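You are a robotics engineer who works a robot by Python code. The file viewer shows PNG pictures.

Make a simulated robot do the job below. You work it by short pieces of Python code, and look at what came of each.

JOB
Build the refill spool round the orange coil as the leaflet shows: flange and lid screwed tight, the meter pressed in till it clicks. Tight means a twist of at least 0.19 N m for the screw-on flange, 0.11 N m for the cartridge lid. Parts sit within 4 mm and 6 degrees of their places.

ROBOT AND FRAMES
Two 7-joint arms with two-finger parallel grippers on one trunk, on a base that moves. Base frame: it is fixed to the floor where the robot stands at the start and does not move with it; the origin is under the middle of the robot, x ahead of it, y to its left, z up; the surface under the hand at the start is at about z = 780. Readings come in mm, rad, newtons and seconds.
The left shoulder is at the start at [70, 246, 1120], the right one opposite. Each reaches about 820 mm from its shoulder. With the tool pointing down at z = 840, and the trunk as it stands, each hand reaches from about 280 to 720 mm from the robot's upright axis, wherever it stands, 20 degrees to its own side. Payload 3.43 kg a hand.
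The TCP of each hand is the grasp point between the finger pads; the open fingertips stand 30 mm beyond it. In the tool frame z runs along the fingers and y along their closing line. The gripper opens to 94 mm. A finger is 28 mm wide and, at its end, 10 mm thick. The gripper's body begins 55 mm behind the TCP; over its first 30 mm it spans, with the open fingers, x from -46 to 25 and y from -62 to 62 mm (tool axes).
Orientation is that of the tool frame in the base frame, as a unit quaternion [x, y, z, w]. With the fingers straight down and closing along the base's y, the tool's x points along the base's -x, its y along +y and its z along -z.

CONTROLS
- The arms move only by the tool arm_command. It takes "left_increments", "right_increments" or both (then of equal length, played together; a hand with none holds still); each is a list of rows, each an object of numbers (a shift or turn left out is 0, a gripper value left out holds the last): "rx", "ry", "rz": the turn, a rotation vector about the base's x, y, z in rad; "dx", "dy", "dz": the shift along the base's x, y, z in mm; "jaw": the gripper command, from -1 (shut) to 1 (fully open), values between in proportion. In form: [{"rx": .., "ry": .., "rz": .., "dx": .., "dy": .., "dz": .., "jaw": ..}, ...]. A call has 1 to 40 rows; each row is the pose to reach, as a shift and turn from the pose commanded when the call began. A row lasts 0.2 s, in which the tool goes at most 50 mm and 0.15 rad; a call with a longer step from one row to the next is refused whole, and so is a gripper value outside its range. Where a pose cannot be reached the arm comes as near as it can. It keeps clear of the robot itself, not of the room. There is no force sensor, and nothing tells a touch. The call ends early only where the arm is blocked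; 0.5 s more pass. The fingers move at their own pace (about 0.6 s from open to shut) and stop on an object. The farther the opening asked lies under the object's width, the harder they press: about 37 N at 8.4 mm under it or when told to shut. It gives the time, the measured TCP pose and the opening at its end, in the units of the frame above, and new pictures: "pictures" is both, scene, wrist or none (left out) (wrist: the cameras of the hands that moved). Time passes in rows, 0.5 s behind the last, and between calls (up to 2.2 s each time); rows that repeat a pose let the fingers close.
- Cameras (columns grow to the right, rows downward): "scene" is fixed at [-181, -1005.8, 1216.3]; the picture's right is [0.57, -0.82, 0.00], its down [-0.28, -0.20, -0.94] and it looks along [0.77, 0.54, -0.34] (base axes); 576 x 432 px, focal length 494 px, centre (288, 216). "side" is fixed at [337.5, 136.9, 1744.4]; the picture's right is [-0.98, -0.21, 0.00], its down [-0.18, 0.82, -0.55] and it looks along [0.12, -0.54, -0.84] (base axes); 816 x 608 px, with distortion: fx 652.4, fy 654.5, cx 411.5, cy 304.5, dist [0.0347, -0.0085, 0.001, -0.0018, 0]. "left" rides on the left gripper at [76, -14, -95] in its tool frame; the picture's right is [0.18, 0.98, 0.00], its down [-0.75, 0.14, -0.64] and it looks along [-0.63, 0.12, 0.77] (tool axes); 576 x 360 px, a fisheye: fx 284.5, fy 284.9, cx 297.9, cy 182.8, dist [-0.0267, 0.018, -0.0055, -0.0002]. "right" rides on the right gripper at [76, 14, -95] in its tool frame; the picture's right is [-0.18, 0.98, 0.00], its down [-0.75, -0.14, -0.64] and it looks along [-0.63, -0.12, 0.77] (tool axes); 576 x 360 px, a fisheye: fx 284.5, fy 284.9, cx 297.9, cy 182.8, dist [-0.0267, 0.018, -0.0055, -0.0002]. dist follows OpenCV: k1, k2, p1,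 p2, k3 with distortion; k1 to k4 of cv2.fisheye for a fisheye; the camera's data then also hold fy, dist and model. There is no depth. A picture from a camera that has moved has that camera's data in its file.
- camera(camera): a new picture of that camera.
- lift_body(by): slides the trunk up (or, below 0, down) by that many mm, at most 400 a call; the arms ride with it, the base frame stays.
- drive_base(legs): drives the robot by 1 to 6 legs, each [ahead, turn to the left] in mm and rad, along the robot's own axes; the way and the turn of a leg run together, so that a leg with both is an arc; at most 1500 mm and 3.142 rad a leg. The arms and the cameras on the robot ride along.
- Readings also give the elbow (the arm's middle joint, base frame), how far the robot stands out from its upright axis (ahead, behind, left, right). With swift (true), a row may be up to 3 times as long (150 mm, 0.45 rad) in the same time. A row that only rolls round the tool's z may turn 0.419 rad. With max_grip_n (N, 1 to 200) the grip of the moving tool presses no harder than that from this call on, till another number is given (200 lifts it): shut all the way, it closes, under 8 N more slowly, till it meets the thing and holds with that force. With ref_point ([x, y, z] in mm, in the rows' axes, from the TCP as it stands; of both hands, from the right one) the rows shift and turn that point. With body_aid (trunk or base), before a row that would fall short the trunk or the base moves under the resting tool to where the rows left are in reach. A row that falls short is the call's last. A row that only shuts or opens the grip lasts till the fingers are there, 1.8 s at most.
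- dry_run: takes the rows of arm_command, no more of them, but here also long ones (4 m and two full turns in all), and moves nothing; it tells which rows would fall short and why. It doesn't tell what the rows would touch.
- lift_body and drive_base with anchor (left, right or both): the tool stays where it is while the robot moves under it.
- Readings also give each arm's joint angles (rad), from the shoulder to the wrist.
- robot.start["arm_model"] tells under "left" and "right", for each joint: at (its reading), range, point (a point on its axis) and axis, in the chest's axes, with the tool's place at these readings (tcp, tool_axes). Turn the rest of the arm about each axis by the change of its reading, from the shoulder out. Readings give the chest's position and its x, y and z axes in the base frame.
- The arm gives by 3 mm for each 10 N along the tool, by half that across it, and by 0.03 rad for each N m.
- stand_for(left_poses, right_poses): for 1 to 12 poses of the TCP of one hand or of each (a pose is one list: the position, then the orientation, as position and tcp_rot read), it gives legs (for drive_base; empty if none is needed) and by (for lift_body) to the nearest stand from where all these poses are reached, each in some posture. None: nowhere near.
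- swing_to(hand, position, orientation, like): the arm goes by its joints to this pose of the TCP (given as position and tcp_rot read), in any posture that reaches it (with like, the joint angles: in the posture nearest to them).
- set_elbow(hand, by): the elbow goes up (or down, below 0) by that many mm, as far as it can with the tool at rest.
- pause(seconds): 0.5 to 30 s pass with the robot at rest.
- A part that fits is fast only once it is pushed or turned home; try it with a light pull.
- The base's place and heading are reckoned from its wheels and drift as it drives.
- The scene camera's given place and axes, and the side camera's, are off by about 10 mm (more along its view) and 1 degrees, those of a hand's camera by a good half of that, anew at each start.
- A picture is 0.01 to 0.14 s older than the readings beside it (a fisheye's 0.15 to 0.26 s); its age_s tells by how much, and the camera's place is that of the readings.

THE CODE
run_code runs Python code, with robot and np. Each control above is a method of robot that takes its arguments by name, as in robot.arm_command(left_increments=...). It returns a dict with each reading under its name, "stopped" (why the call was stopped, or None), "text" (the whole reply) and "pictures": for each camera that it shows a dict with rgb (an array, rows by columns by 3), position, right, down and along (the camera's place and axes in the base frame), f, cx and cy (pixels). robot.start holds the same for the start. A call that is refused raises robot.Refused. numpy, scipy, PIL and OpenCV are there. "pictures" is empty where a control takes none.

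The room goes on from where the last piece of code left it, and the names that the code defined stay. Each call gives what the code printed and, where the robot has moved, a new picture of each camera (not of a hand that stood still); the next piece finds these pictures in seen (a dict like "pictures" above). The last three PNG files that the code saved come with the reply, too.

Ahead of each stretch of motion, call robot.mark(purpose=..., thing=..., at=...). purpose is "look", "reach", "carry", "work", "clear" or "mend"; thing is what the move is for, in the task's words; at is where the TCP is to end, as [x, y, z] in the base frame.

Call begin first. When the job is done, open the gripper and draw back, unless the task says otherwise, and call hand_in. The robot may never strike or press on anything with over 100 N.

Request:
begin()

```text
The code runs in /workdir/runs/start0.
clock: 0.0
left_position: [487.8, -60.5, 1034.0]
left_tcp_rot: [-0.001, 1.0, 0.0, 0.0]
left_opening: 94.1
left_joint angles: [2.08, 0.052, 1.241, 1.33, 1.613, 1.724, -2.519]
left_elbow: [327.3, 232.9, 1252.7]
right_position: [349.7, -486.8, 1114.3]
right_tcp_rot: [0.0, 1.0, 0.0, 0.001]
right_opening: 94.0
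right_joint angles: [2.96, -0.094, -0.822, 1.901, 0.614, -1.41, -0.485]
right_elbow: [140.0, -243.9, 1400.9]
trunk travel left (down, up): [-700.0, 140.0]
robot x, y, heading: [-1.7, 0.2, -0.003]
stands out: [546.0, 272.0, 311.0, 548.0]
chest position: [0.5, 0.0, 1119.1]
chest axes: [[1.0, 0.0, -0.0001], [0.0, 1.0, 0.0001], [0.0001, -0.0001, 1.0]]
at 0 s; pictures: scene, right, left, side
```

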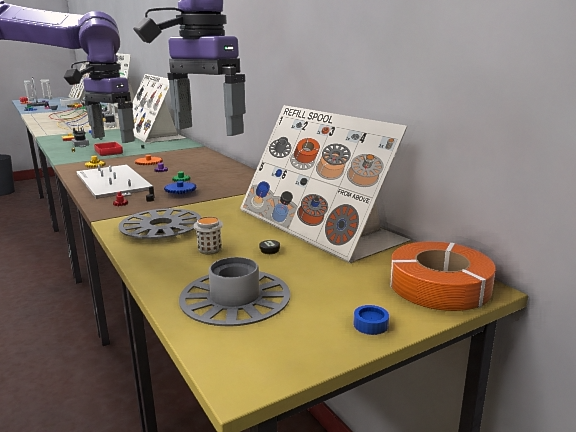

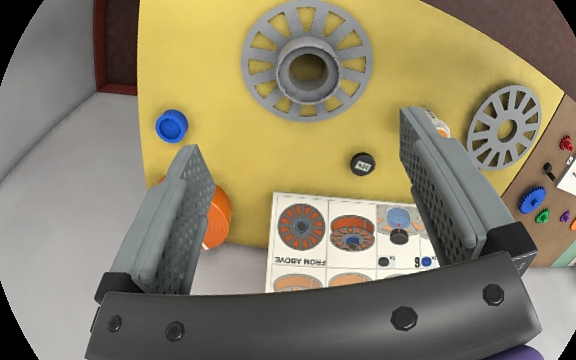

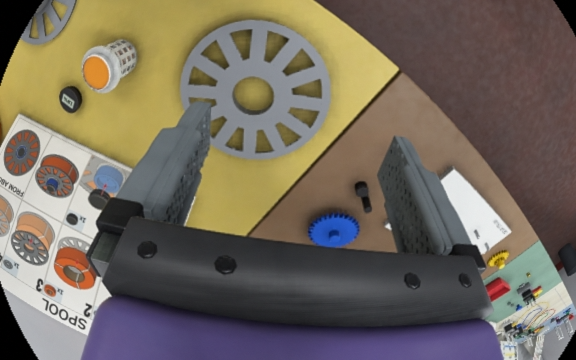

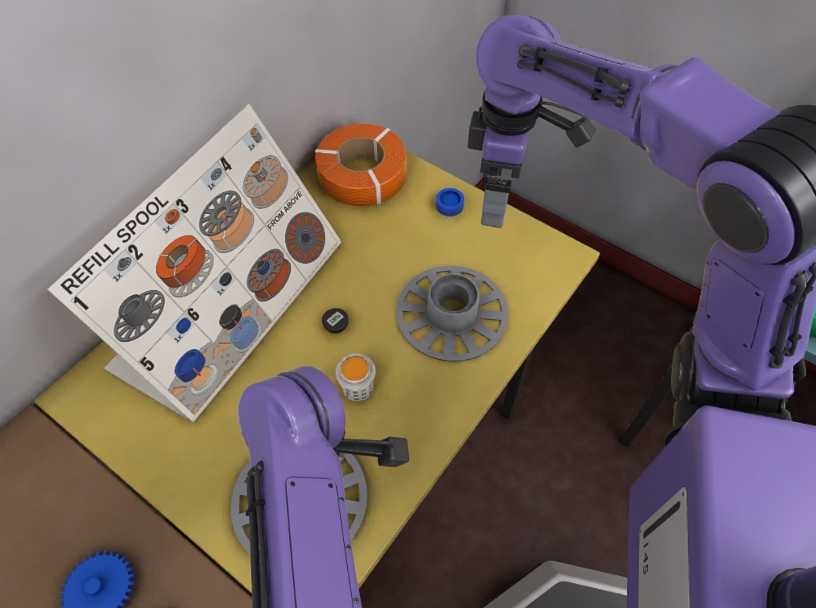

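```python
from PIL import Image
import cv2, os
print(os.getcwd())
S=robot.start
print({k:v for k,v in S.items() if k not in('pictures','text')})
P=S['pictures']
for k,p in P.items():
    print(k,{a:b for a,b in p.items() if a!='rgb'})
def crop(img,box,s,name):
    im=Image.fromarray(img).crop(box)
    im=im.resize((int(im.width*s),int(im.height*s)),Image.BICUBIC); im.save(name); return im
crop(P['side']['rgb'],(40,90,360,430),4,'a.png')
crop(P['scene']['rgb'],(230,95,420,270),6,'b.png')
crop(P['side']['rgb'],(290,100,540,420),4,'c.png')
```

```text
/workdir/runs/start0
{'stopped': None, 'clock': 0.0, 'left_position': [487.8, -60.5, 1034.0], 'left_tcp_rot': [-0.001, 1.0, 0.0, 0.0], 'left_opening': 94.1, 'left_joint angles': [2.08, 0.052, 1.241, 1.33, 1.613, 1.724, -2.519], 'left_elbow': [327.3, 232.9, 1252.7], 'right_position': [349.7, -486.8, 1114.3], 'right_tcp_rot': [0.0, 1.0, 0.0, 0.001], 'right_opening': 94.0, 'right_joint angles': [2.96, -0.094, -0.822, 1.901, 0.614, -1.41, -0.485], 'right_elbow': [140.0, -243.9, 1400.9], 'trunk travel left (down, up)': [-700.0, 140.0], 'robot x, y, heading': [-1.7, 0.2, -0.003], 'stands out': [546.0, 272.0, 311.0, 548.0], 'chest position': [0.5, 0.0, 1119.1], 'chest axes': [[1.0, 0.0, -0.0001], [0.0, 1.0, 0.0001], [0.0001, -0.0001, 1.0]], 'arm_model': {'left': {'at': [2.08113, 0.05288, 1.24075, 1.33064, 1.61251, 1.72473, -2.51781], 'range': [[-1.15192, 2.96706], [-0.40143, 2.56563], [-2.56563, 2.56563], [0.03491, 2.51327], [-2.86234, 2.86234], [-2.86234, 2.86234], [-3.00197, 3.00197]], 'point': [[69.9, 177.2, 0.1], [69.9, 246.4, 0.0], [145.5, 251.0, 42.4], [328.1, 233.7, 133.6], [395.0, 145.1, 135.1], [486.7, -60.8, 104.4], [486.7, -60.8, 49.4]], 'axis': [[0.0, -1.0, 0.0001], [-0.4885, 0.0001, 0.8725], [-0.8713, -0.0529, -0.4878],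 [0.4472, 0.3235, -0.8339], [-0.4034, 0.9051, 0.1347], [0.5051, 0.7032, 0.5003], [-0.0006, 0.0002, 1.0]], 'slides': [False, False, False, False, False, False, False], 'tcp': [486.8, -60.8, -85.6], 'tool_axes': [[-1.0, -0.0005, -0.0006], [-0.0005, 1.0, -0.0002], [0.0006, -0.0002, -1.0]]}, 'right': {'at': [2.96008, -0.09425, -0.82153, 1.90084, 0.61453, -1.41058, -0.48468], 'range': [[-1.15192, 2.96706], [-0.40143, 2.56563], [-2.56563, 2.56563], [0.03491, 2.51327], [-2.86234, 2.86234], [-2.86234, 2.86234], [-3.00197, 3.00197]], 'point': [[69.9, -176.9, 0.1], [69.9, -246.1, 0.1], [85.5, -237.9, 85.2], [142.1, -240.5, 282.0], [216.5, -321.9, 269.4], [350.1, -485.7, 185.4], [350.2, -485.7, 130.4]], 'axis': [[0.0, -1.0, 0.0001], [0.9836, 0.0, -0.1804], [0.1796, 0.0942, 0.9792], [0.7086, 0.678, -0.1952], [0.5873, -0.7202, -0.3694], [-0.4028, -0.7664, -0.5003], [0.0006, -0.0001, -1.0]], 'slides': [False, False, False, False, False, False, False], 'tcp': [350.2, -485.7, -4.6], 'tool_axes': [[-1.0, -0.0004, -0.0006], [-0.0004, 1.0, -0.0001], [0.0006, -0.0001, -1.0]]}}}
scene {'position': array([ -181. , -1005.8,  1216.3]), 'right': array([ 0.5734, -0.8193,  0.    ]), 'down': array([-0.2823, -0.1976, -0.9387]), 'along': array([ 0.7691,  0.5382, -0.3446]), 'f': 494.3, 'cx': 288.0, 'cy': 216.0, 'age_s': 0.066}
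right {'position': array([ 274.3, -472. , 1210.1]), 'right': array([0.184, 0.983, 0.002]), 'down': array([ 0.7524, -0.1421,  0.6431]), 'along': array([ 0.6324, -0.1168, -0.7658]), 'f': 284.5, 'cx': 297.9, 'cy': 182.8, 'fy': 284.9, 'dist': array([-0.0267,  0.018 , -0.0055, -0.0002]), 'model': 'fisheye', 'age_s': 0.184}
left {'position': array([ 410.7,  -74.2, 1128.1]), 'right': array([-0.183 ,  0.9831, -0.0015]), 'down': array([0.7544, 0.1415, 0.641 ]), 'along': array([ 0.6304,  0.1161, -0.7676]), 'f': 284.5, 'cx': 297.9, 'cy': 182.8, 'fy': 284.9, 'dist': array([-0.0267,  0.018 , -0.0055, -0.0002]), 'model': 'fisheye', 'age_s': 0.168}
side {'position': array([ 337.5,  136.9, 1744.4]), 'right': array([-0.9776, -0.2104,  0.    ]), 'down': array([-0.1761,  0.818 , -0.5475]), 'along': array([ 0.1152, -0.5353, -0.8368]), 'f': 652.4, 'cx': 411.5, 'cy': 304.5, 'fy': 654.5, 'dist': array([ 0.0347, -0.0085,  0.001 , -0.0018,  0.    ]), 'model': 'radial', 'age_s': 0.103}
at 0 s; pictures: a.png, b.png, c.png
```

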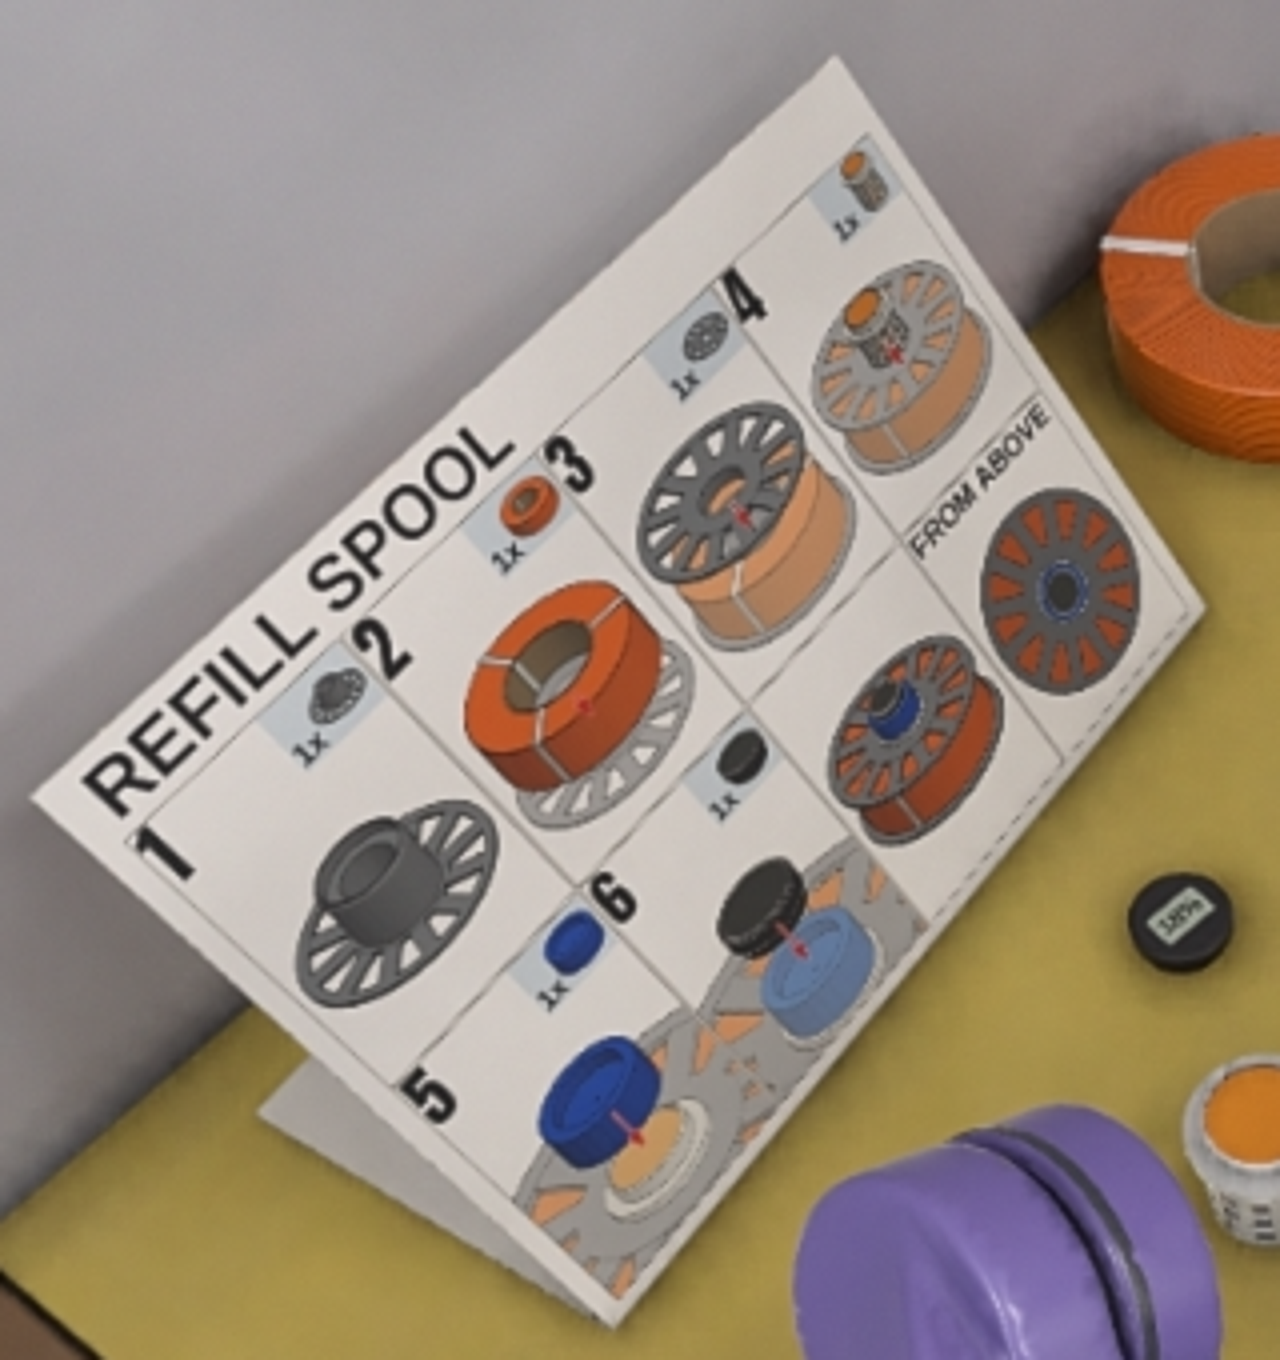

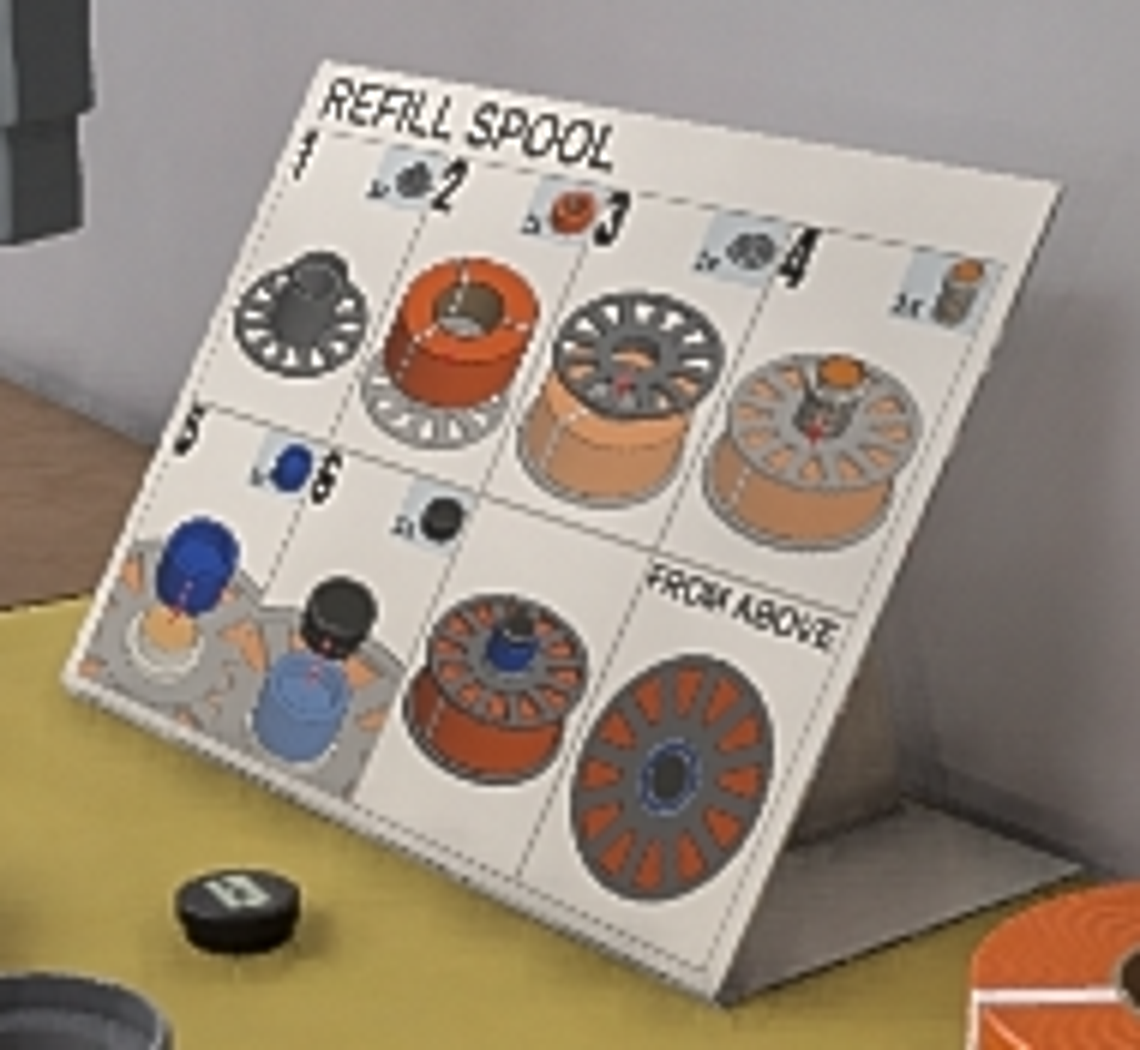

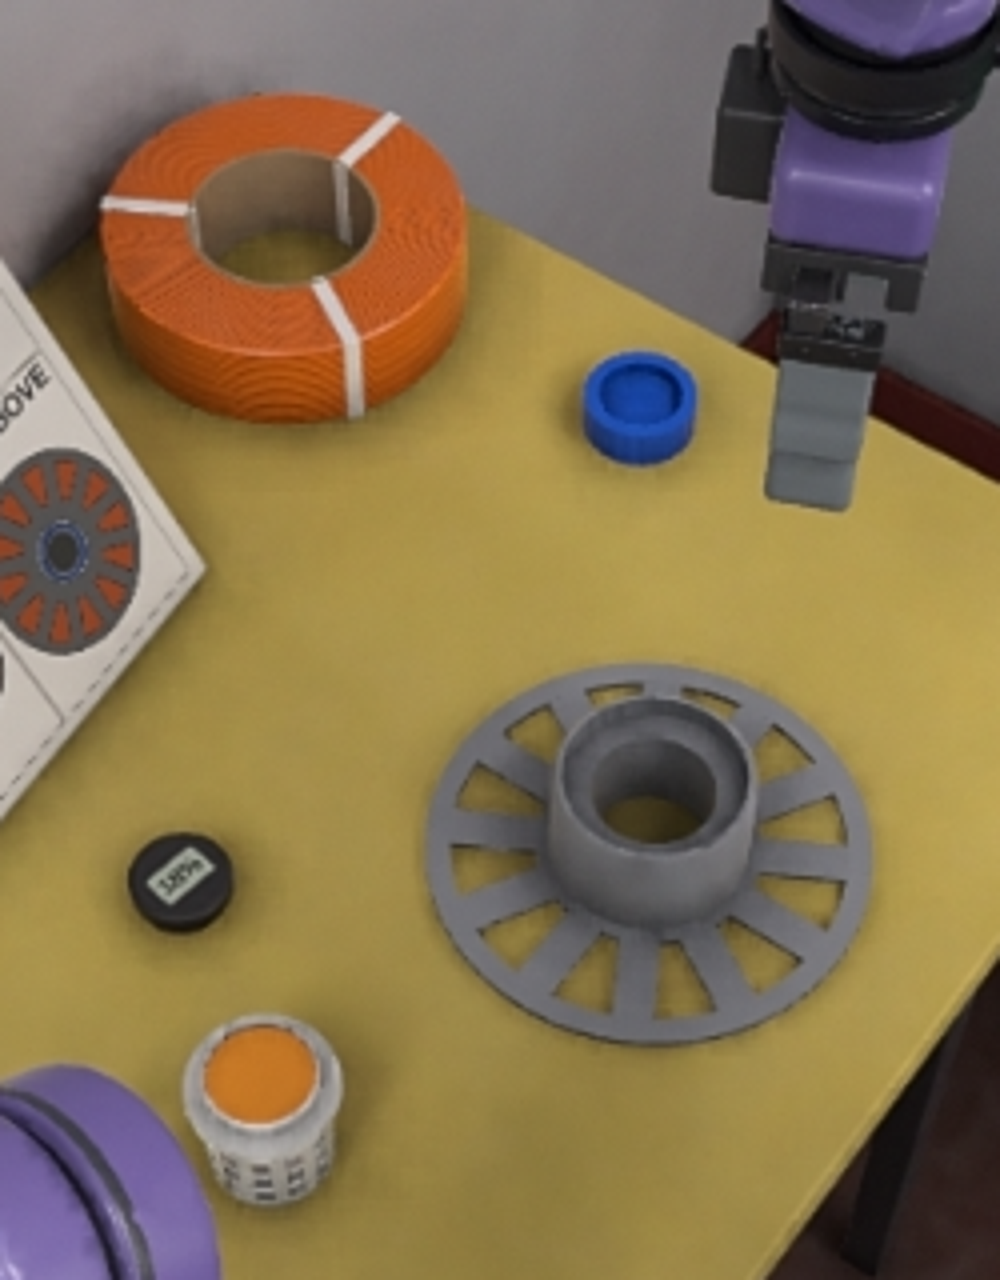

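```python
from scipy.spatial.transform import Rotation as Rot
from scipy.optimize import least_squares
from PIL import ImageDraw
def camR(c): 
    M=np.array([c['right'],c['down'],c['along']],float)
    u,s,vt=np.linalg.svd(M); return u@vt
def proj(c,X):
    X=np.atleast_2d(np.array(X,float)); q=(X-np.array(c['position']))@camR(c).T
    fx=c['f']; fy=c.get('fy',fx); m=c.get('model')
    if m=='fisheye':
        r=np.hypot(q[:,0],q[:,1]); th=np.arctan2(r,q[:,2]); k=c['dist']
        td=th*(1+k[0]*th**2+k[1]*th**4+k[2]*th**6+k[3]*th**8)
        x=td*q[:,0]/np.maximum(r,1e-9); y=td*q[:,1]/np.maximum(r,1e-9)
    else:
        x=q[:,0]/q[:,2]; y=q[:,1]/q[:,2]
        if m=='radial':
            k1,k2,p1,p2,k3=c['dist']; r2=x*x+y*y; g=1+k1*r2+k2*r2**2+k3*r2**3
            x,y=x*g+2*p1*x*y+p2*(r2+2*x*x), y*g+p1*(r2+2*y*y)+2*p2*x*y
    return np.c_[fx*x+c['cx'],fy*y+c['cy']]
def ray(c,uv):
    uv=np.atleast_2d(np.array(uv,float)); fx=c['f']; fy=c.get('fy',fx); m=c.get('model')
    x=(uv[:,0]-c['cx'])/fx; y=(uv[:,1]-c['cy'])/fy
    if m=='fisheye':
        td=np.hypot(x,y); th=td.copy(); k=c['dist']
        for i in range(20): th=td/(1+k[0]*th**2+k[1]*th**4+k[2]*th**6+k[3]*th**8)
        s=np.sin(th)/np.maximum(td,1e-9); d=np.c_[x*s,y*s,np.cos(th)]
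    else:
        if m=='radial':
            k1,k2,p1,p2,k3=c['dist']; x0,y0=x.copy(),y.copy()
            for i in range(20):
                r2=x*x+y*y; g=1+k1*r2+k2*r2**2+k3*r2**3
                x,y=(x0-2*p1*x*y-p2*(r2+2*x*x))/g,(y0-p1*(r2+2*y*y)-2*p2*x*y)/g
        d=np.c_[x,y,np.ones_like(x)]; d/=np.linalg.norm(d,axis=1)[:,None]
    return d@camR(c)
def onz(c,uv,z):
    d=ray(c,uv); p=np.array(c['position']); return p+d*((z-p[2])/d[:,2])[:,None]
def tri(obs):
    A=np.zeros((3,3)); b=np.zeros(3)
    for c,uv in obs:
        d=ray(c,uv)[0]; M=np.eye(3)-np.outer(d,d); A+=M; b+=M@np.array(c['position'])
    X=np.linalg.solve(A,b); return X,[np.round(proj(c,X)[0]-uv,1) for c,uv in obs]
def gridcrop(img,box,s,name=None,step=10,curves=(),pts=()):
    # pixel centres at integer coords
    im=Image.fromarray(img).crop(box); im=im.resize((int(im.width*s),int(im.height*s)),Image.BICUBIC)
    d=ImageDraw.Draw(im)
    T=lambda u,v:((u-box[0]+.5)*s,(v-box[1]+.5)*s)
    if step:
      for u in range((box[0]//step+1)*step,box[2],step):
        x,_=T(u,0); d.line([x,0,x,8],fill='cyan'); d.text((x-8,10),str(u),fill='cyan')
      for v in range((box[1]//step+1)*step,box[3],step):
        _,y=T(0,v); d.line([0,y,8,y],fill='cyan'); d.text((10,y-5),str(v),fill='cyan')
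    cols=['lime','red','cyan','magenta','white','yellow']
    for i,cv in enumerate(curves):
        for u,v in cv:
            x,y=T(u,v); d.ellipse([x-1,y-1,x+1,y+1],fill=cols[i%6])
    for u,v in pts:
        x,y=T(u,v); d.line([x-5,y,x+5,y],fill='red'); d.line([x,y-5,x,y+5],fill='red')
    if name: im.save(name)
    return im
gridcrop(P['scene']['rgb'],(110,195,300,335),7,'a.png')
gridcrop(P['right']['rgb'],(140,0,400,200),5,'b.png')
gridcrop(P['left']['rgb'],(40,0,340,180),5,'c.png')
```

```text
at 0 s; pictures: a.png, b.png, c.png
```

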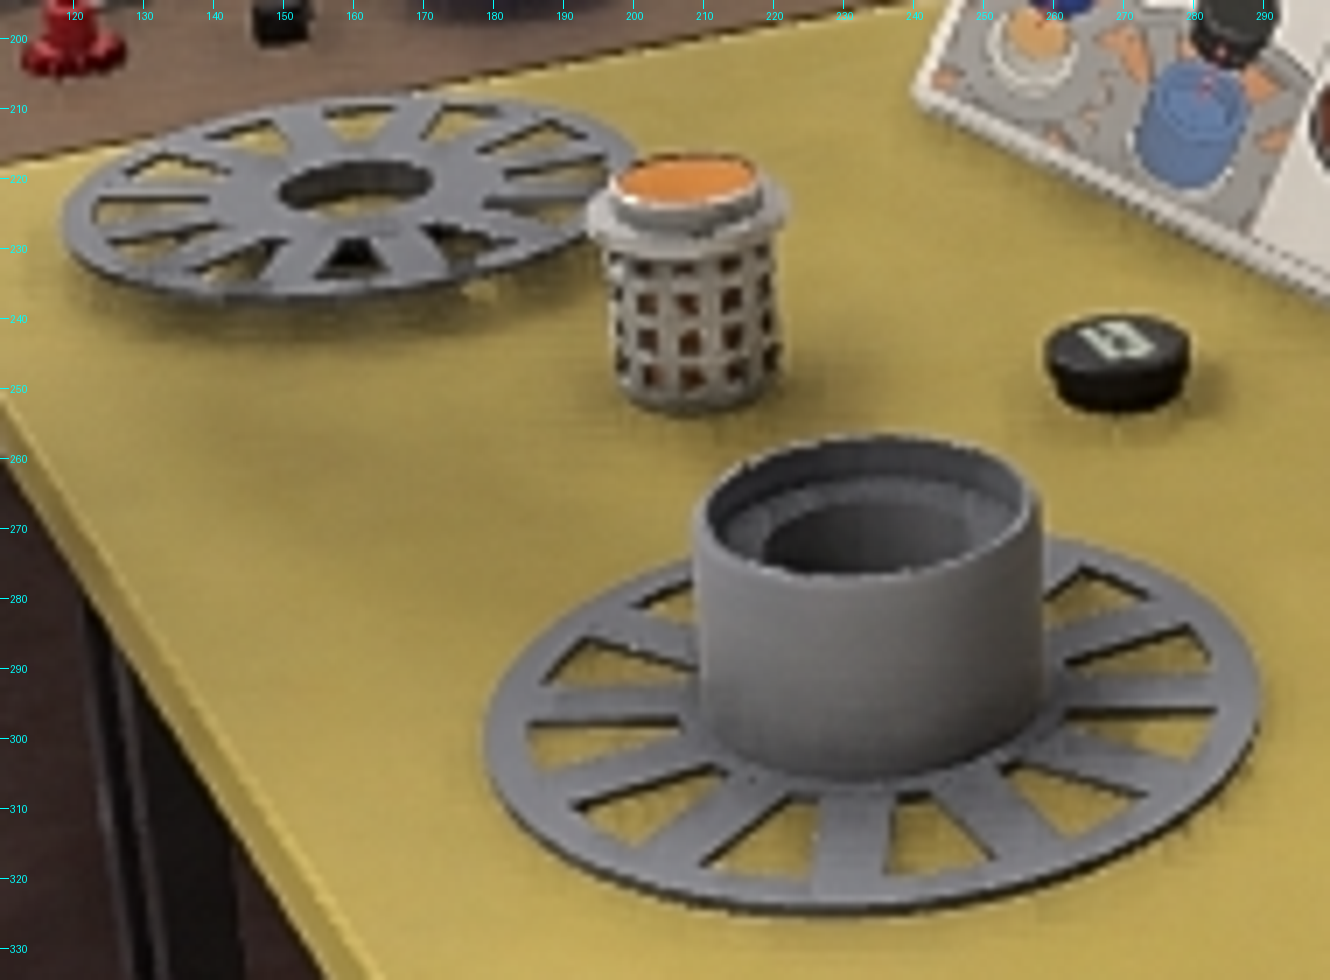

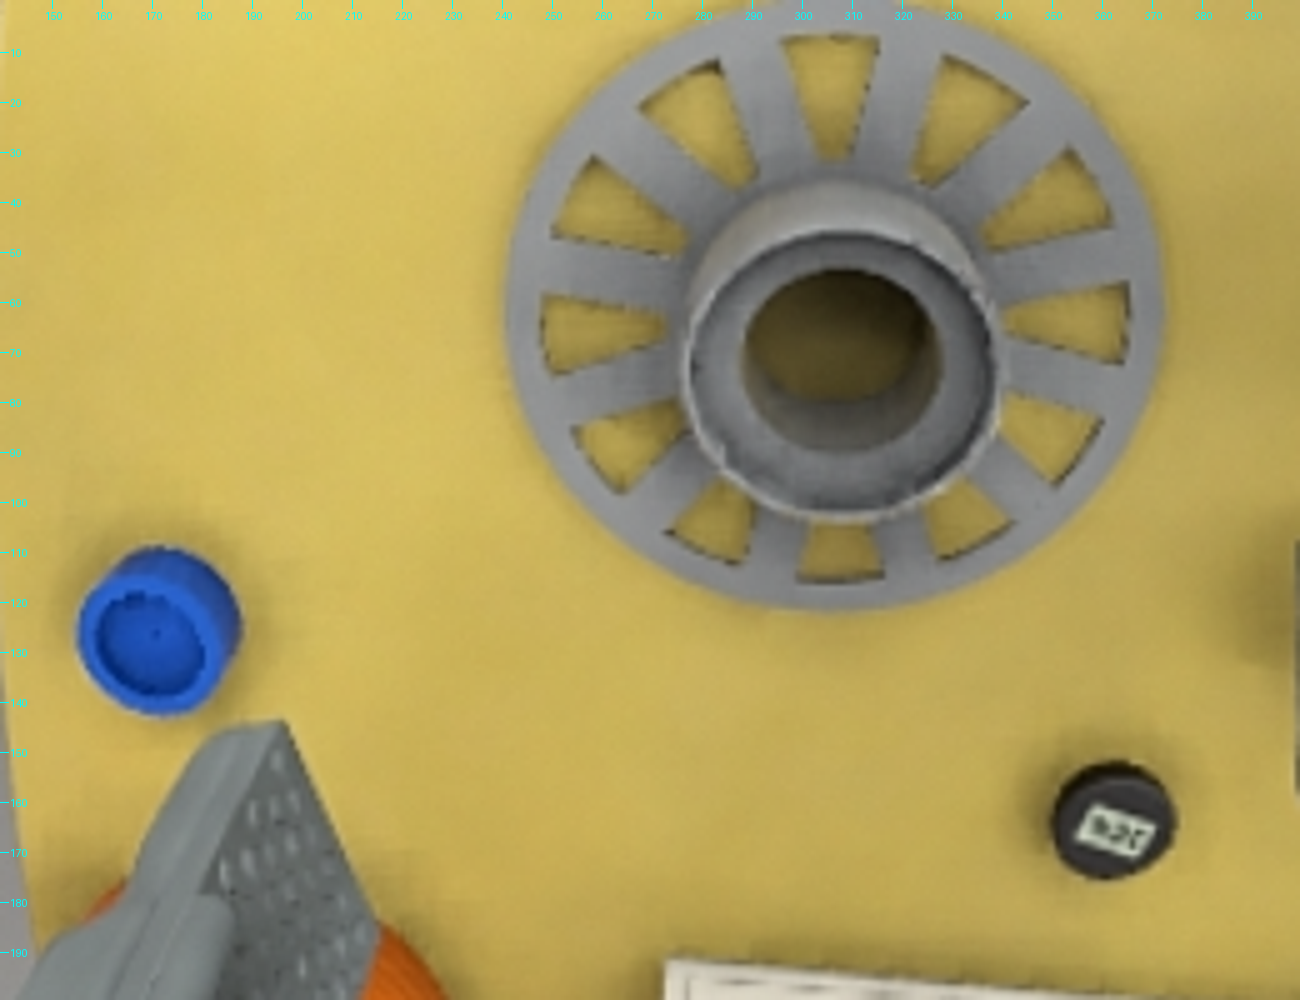

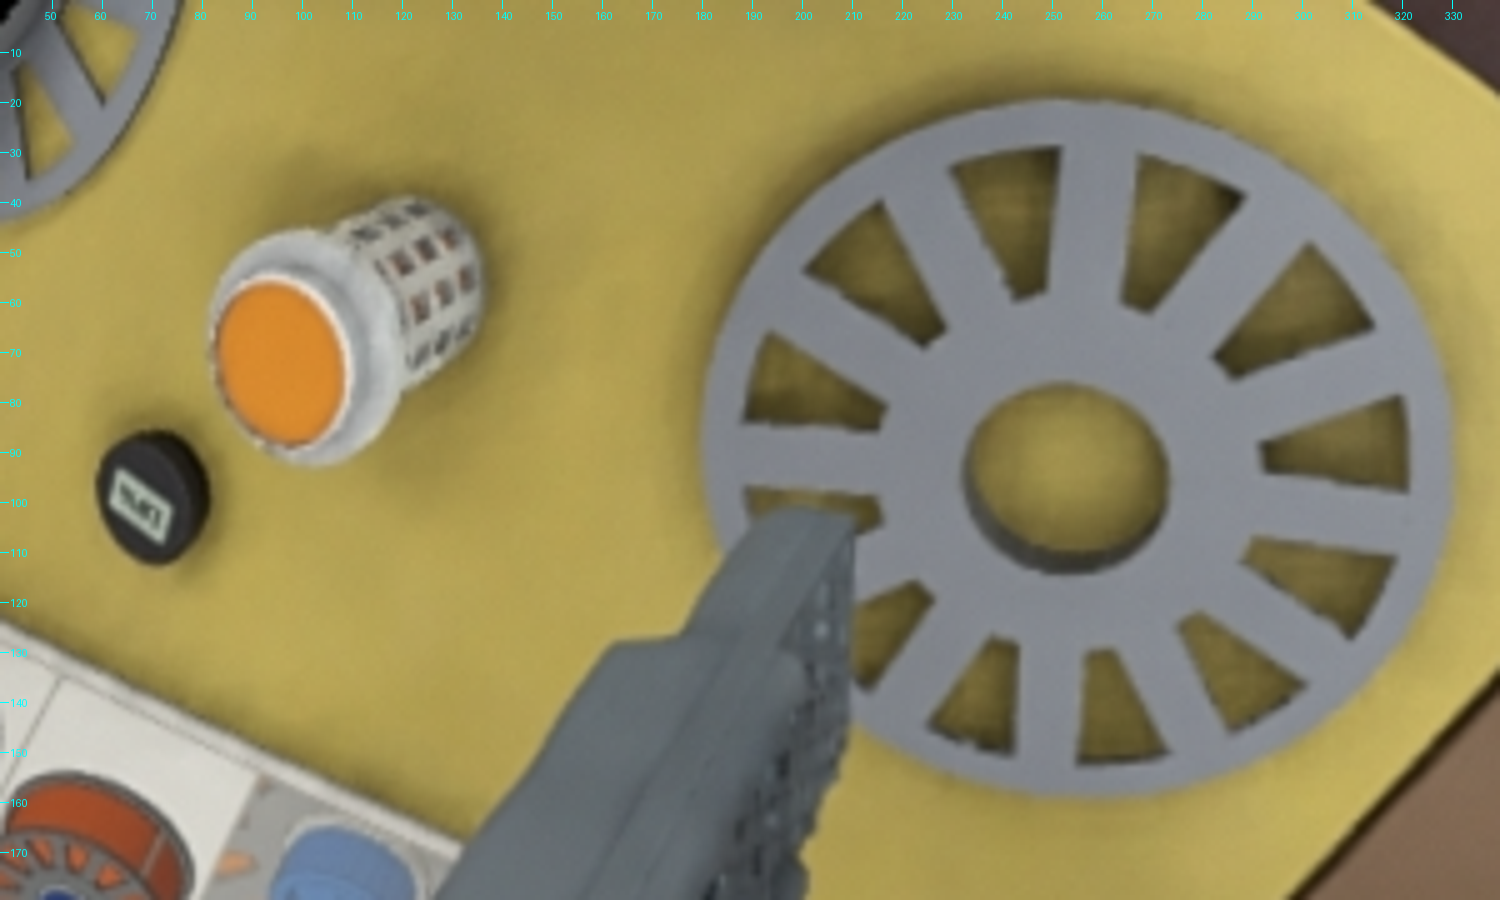

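```python
np.set_printoptions(precision=1,suppress=True,linewidth=160)
def topview(c,z,x0,x1,y0,y1,s=1.2):
    # image: right = -y, up = +x
    ys=np.arange(y1,y0,-1/s); xs=np.arange(x1,x0,-1/s)
    Y,X=np.meshgrid(ys,xs); uv=proj(c,np.c_[X.ravel(),Y.ravel(),np.full(X.size,z)]).astype(np.float32)
    im=cv2.remap(c['rgb'],uv[:,0].reshape(X.shape),uv[:,1].reshape(X.shape),cv2.INTER_CUBIC)
    im=Image.fromarray(im); d=ImageDraw.Draw(im)
    st=100 if s<3 else 20
    for x in range(int(x0//st+1)*st,int(x1),st):
        v=(x1-x)*s; d.line([0,v,10,v],fill='cyan'); d.text((12,v-5),str(x),fill='cyan')
        for y in range(int(y0//st+1)*st,int(y1),st):
            u=(y1-y)*s; d.line([u-3,v,u+3,v],fill='cyan'); d.line([u,v-3,u,v+3],fill='cyan')
    for y in range(int(y0//st+1)*st,int(y1),st):
        u=(y1-y)*s; d.text((u-10,2),str(y),fill='cyan')
    return im
topview(P['side'],780,0,900,-1100,150).save('a.png')
topview(P['right'],780,0,900,-1100,150).save('b.png')
topview(P['left'],780,0,900,-1100,150).save('c.png')
print('meter',tri([(P['scene'],(269.3,243)),(P['side'],(334.8,318.6)),(P['right'],(362.5,166)),(P['left'],(67.5,101))]))
print('cart',tri([(P['scene'],(207.3,220)),(P['side'],(355,368)),(P['left'],(95.5,72))]))
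print('hubtop',tri([(P['scene'],(233.3,267)),(P['side'],(453,293)),(P['right'],(307.5,74.5))]))
print('flange',tri([(P['scene'],(160.3,221)),(P['left'],(252.5,95)),(P['right'],(507.5,128))]))
print('lid',tri([(P['scene'],(371.5,313.5)),(P['side'],(449.5,198)),(P['right'],(169.5,128.5))]))
print('coil',tri([(P['scene'],(443,260)),(P['side'],(361,153.5))]))
```

```text
meter (array([ 590.6, -413.3,  798.1]), [array([-1.4, -0. ]), array([-0.4, -0.3]), array([-1.5, -2.6]), array([-0.6,  3.5])])
cart (array([ 520.9, -304.1,  846.4]), [array([-0.9,  0.9]), array([0.5, 0.6]), array([-1.7,  2.7])])
hubtop (array([ 399. , -481.8,  836.2]), [array([-1. ,  0.5]), array([ 0.1, -0.2]), array([-0.3,  1.2])])
flange (array([ 554.5, -104.8,  795.8]), [array([-3.2, -1.3]), array([0.9, 1. ]), array([-3.8,  0.8])])
lid (array([ 447.3, -725.7,  803.8]), [array([-0.2,  0.9]), array([ 0.3, -2.5]), array([ 2.2, -0.7])])
coil (array([ 635. , -771. ,  835.7]), [array([-1.1,  1. ]), array([-0.5, -1.3])])
at 0 s; pictures: a.png, b.png, c.png
```

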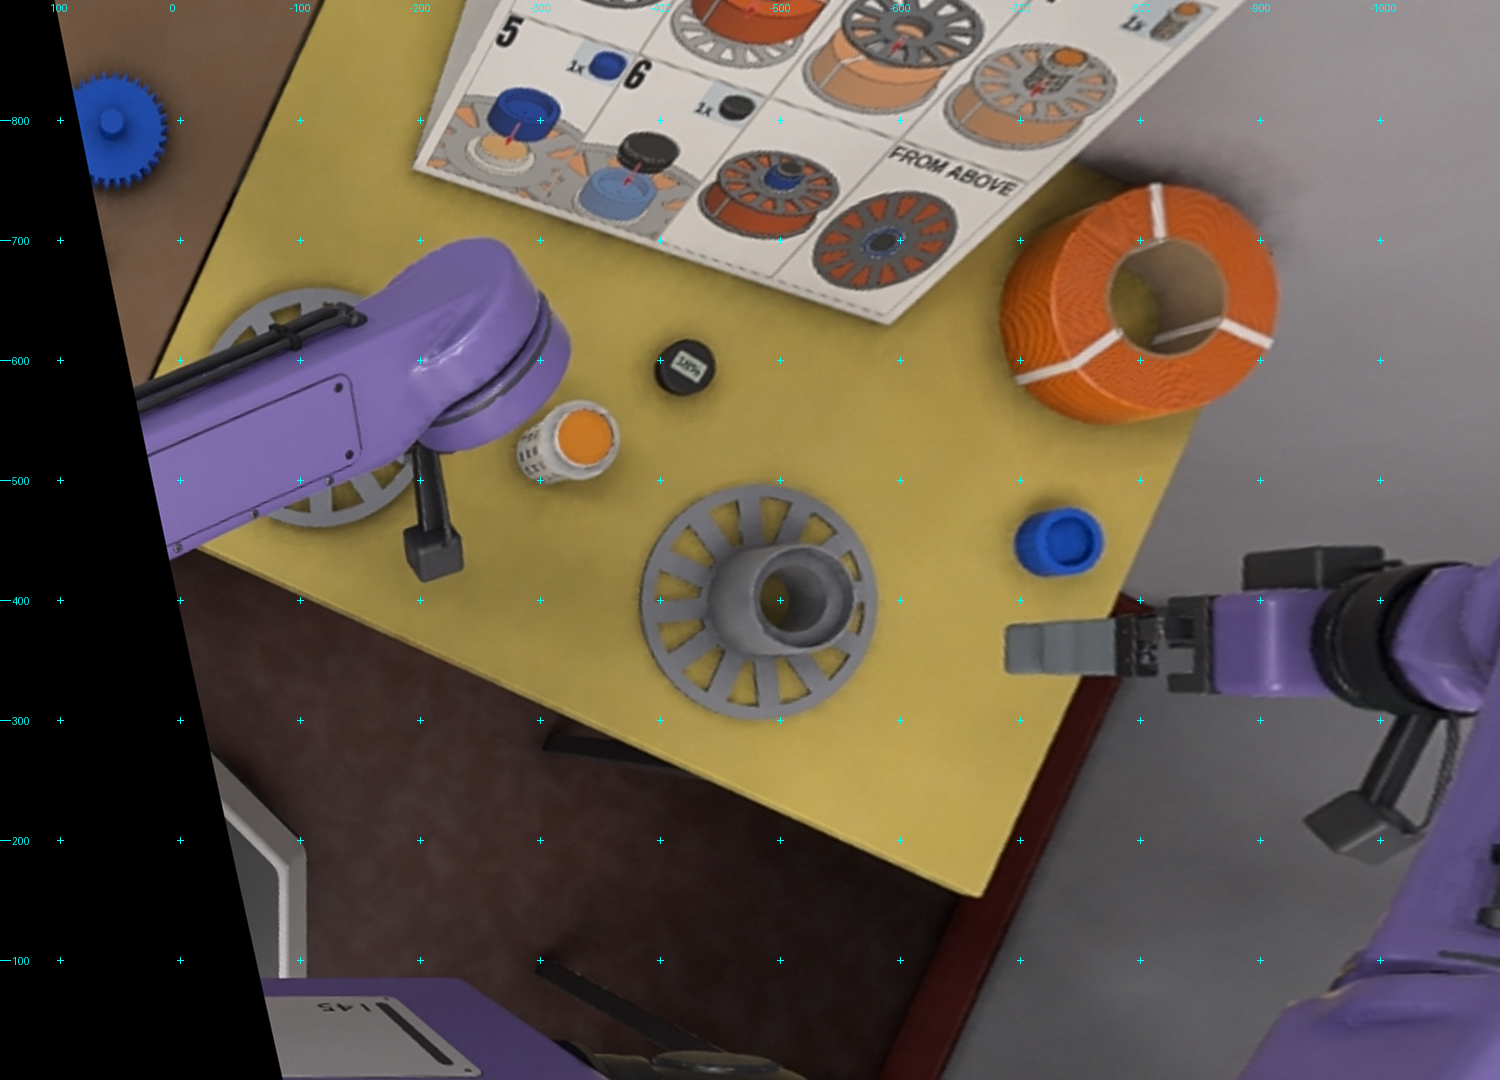

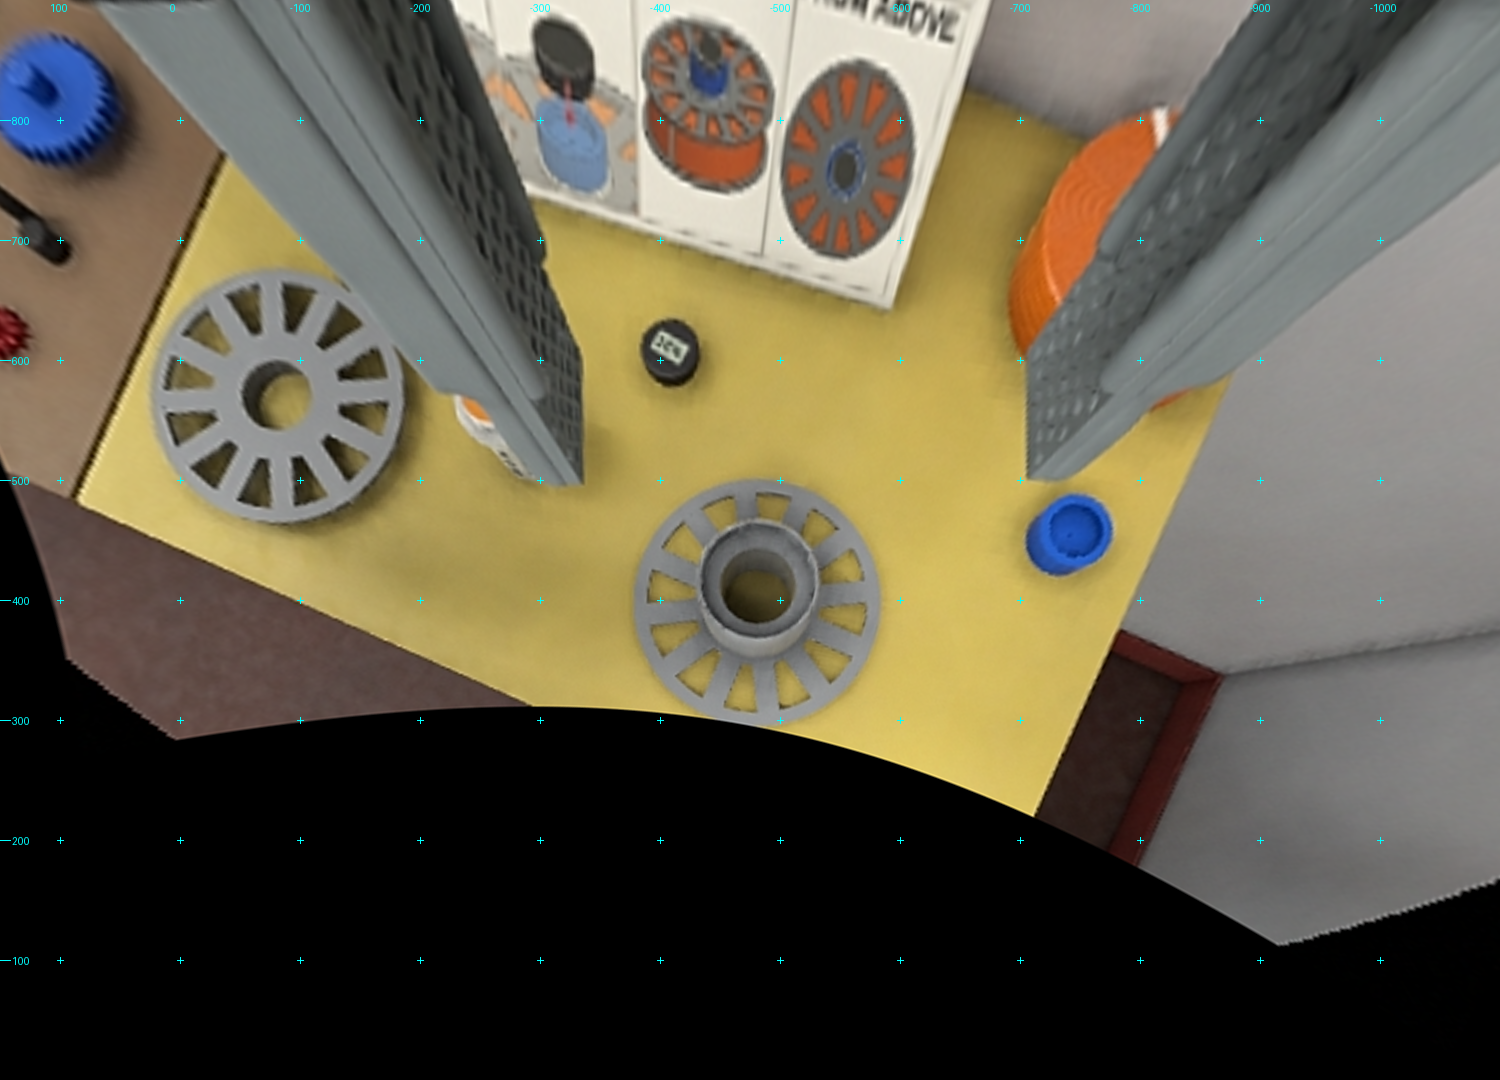

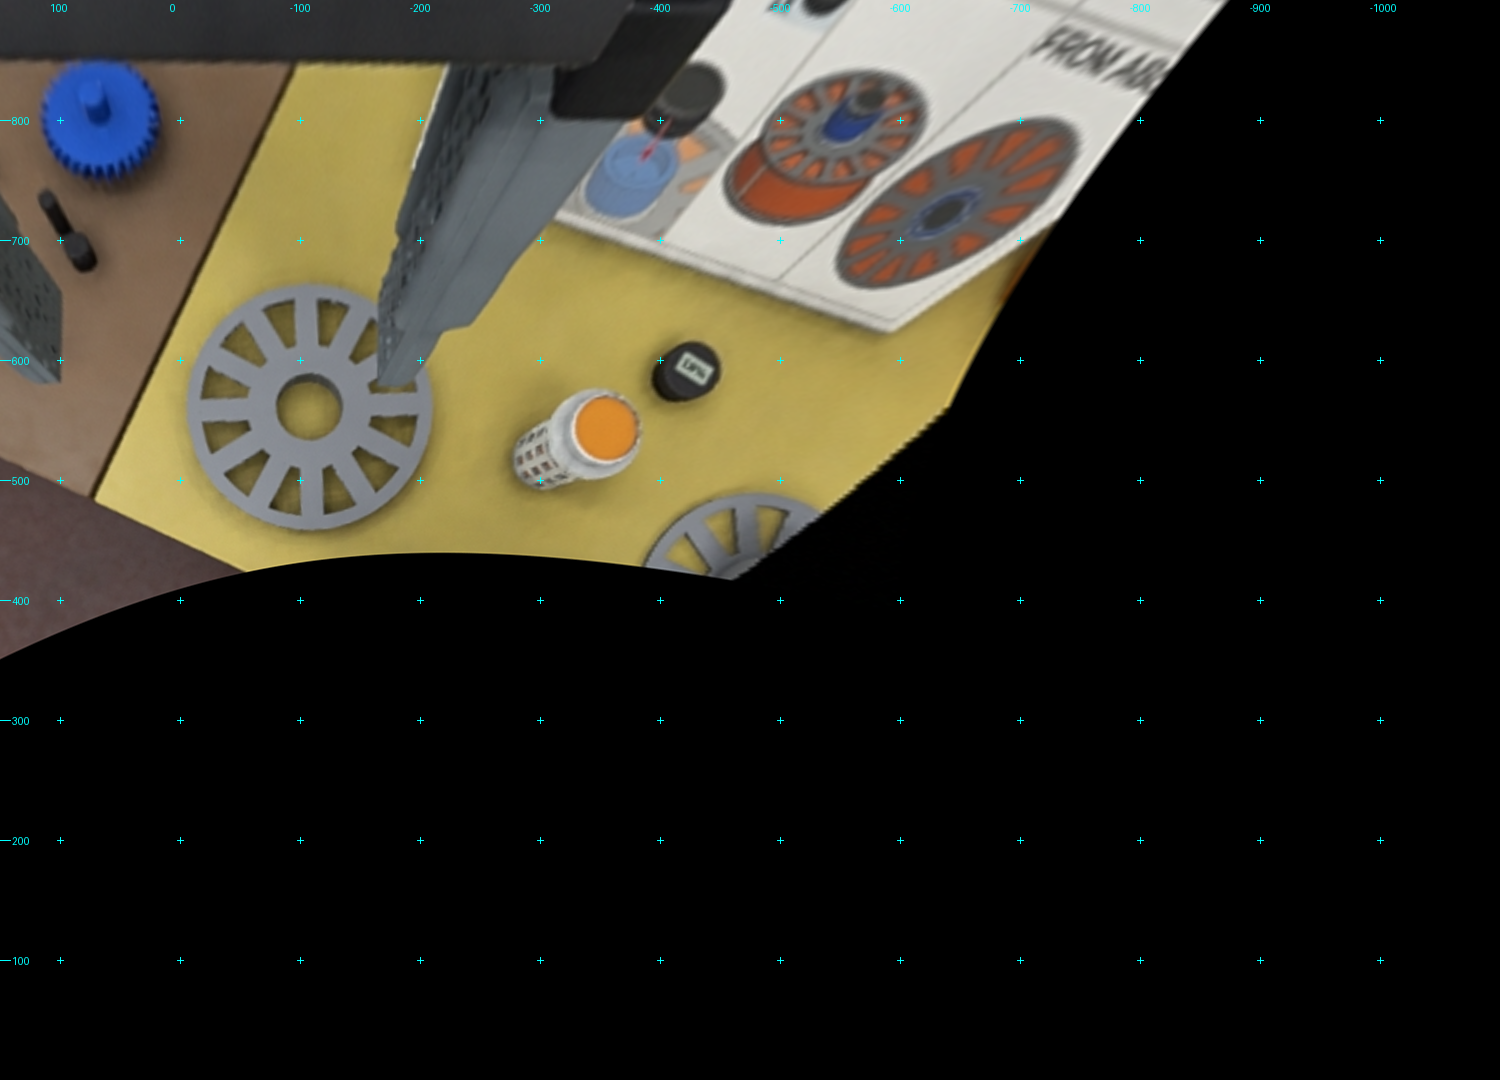

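```python
gridcrop(P['scene']['rgb'],(0,150,576,432),2.5,'a.png',step=20)
gridcrop(P['side']['rgb'],(400,180,816,608),3,'b.png',step=20)
# rectify the leaflet
src=np.float32([[47.8,289],[248.5,103.5],[340.7,241.5],[193.5,421.5]]); dst=np.float32([[0,0],[1500,0],[1500,1060],[0,1060]])
Image.fromarray(cv2.warpPerspective(P['side']['rgb'],cv2.getPerspectiveTransform(src,dst),(1500,1060),flags=cv2.INTER_LANCZOS4)).save('c.png')
def Rdown(yaw):
    return Rot.from_euler('z',yaw)*Rot.from_quat([0,1,0,0])
def pose(p,yaw): return [float(a) for a in p]+[float(a) for a in Rdown(yaw).as_quat()]
d=np.radians
L=[pose((554,-105,815),d(-24)),pose((399,-482,870),d(-24)),pose((521,-304,865),d(-24))]
Rr=[pose((571,-743,850),d(66)),pose((571,-743,950),d(66)),pose((399,-482,870),d(-24)),pose((447,-726,815),d(-24))]
r=robot.stand_for(left_poses=L,right_poses=Rr); print(r)
```

```text
{'stopped': None, 'text': 'legs: [[0.0, -1.326], [309.2, 0.0], [0.0, 1.326]]\nby: 0.0', 'legs': [[0.0, -1.326], [309.2, 0.0], [0.0, 1.326]], 'by': 0.0, 'pictures': {}}
at 0 s; pictures: scene, side, a.png, b.png, c.png
```

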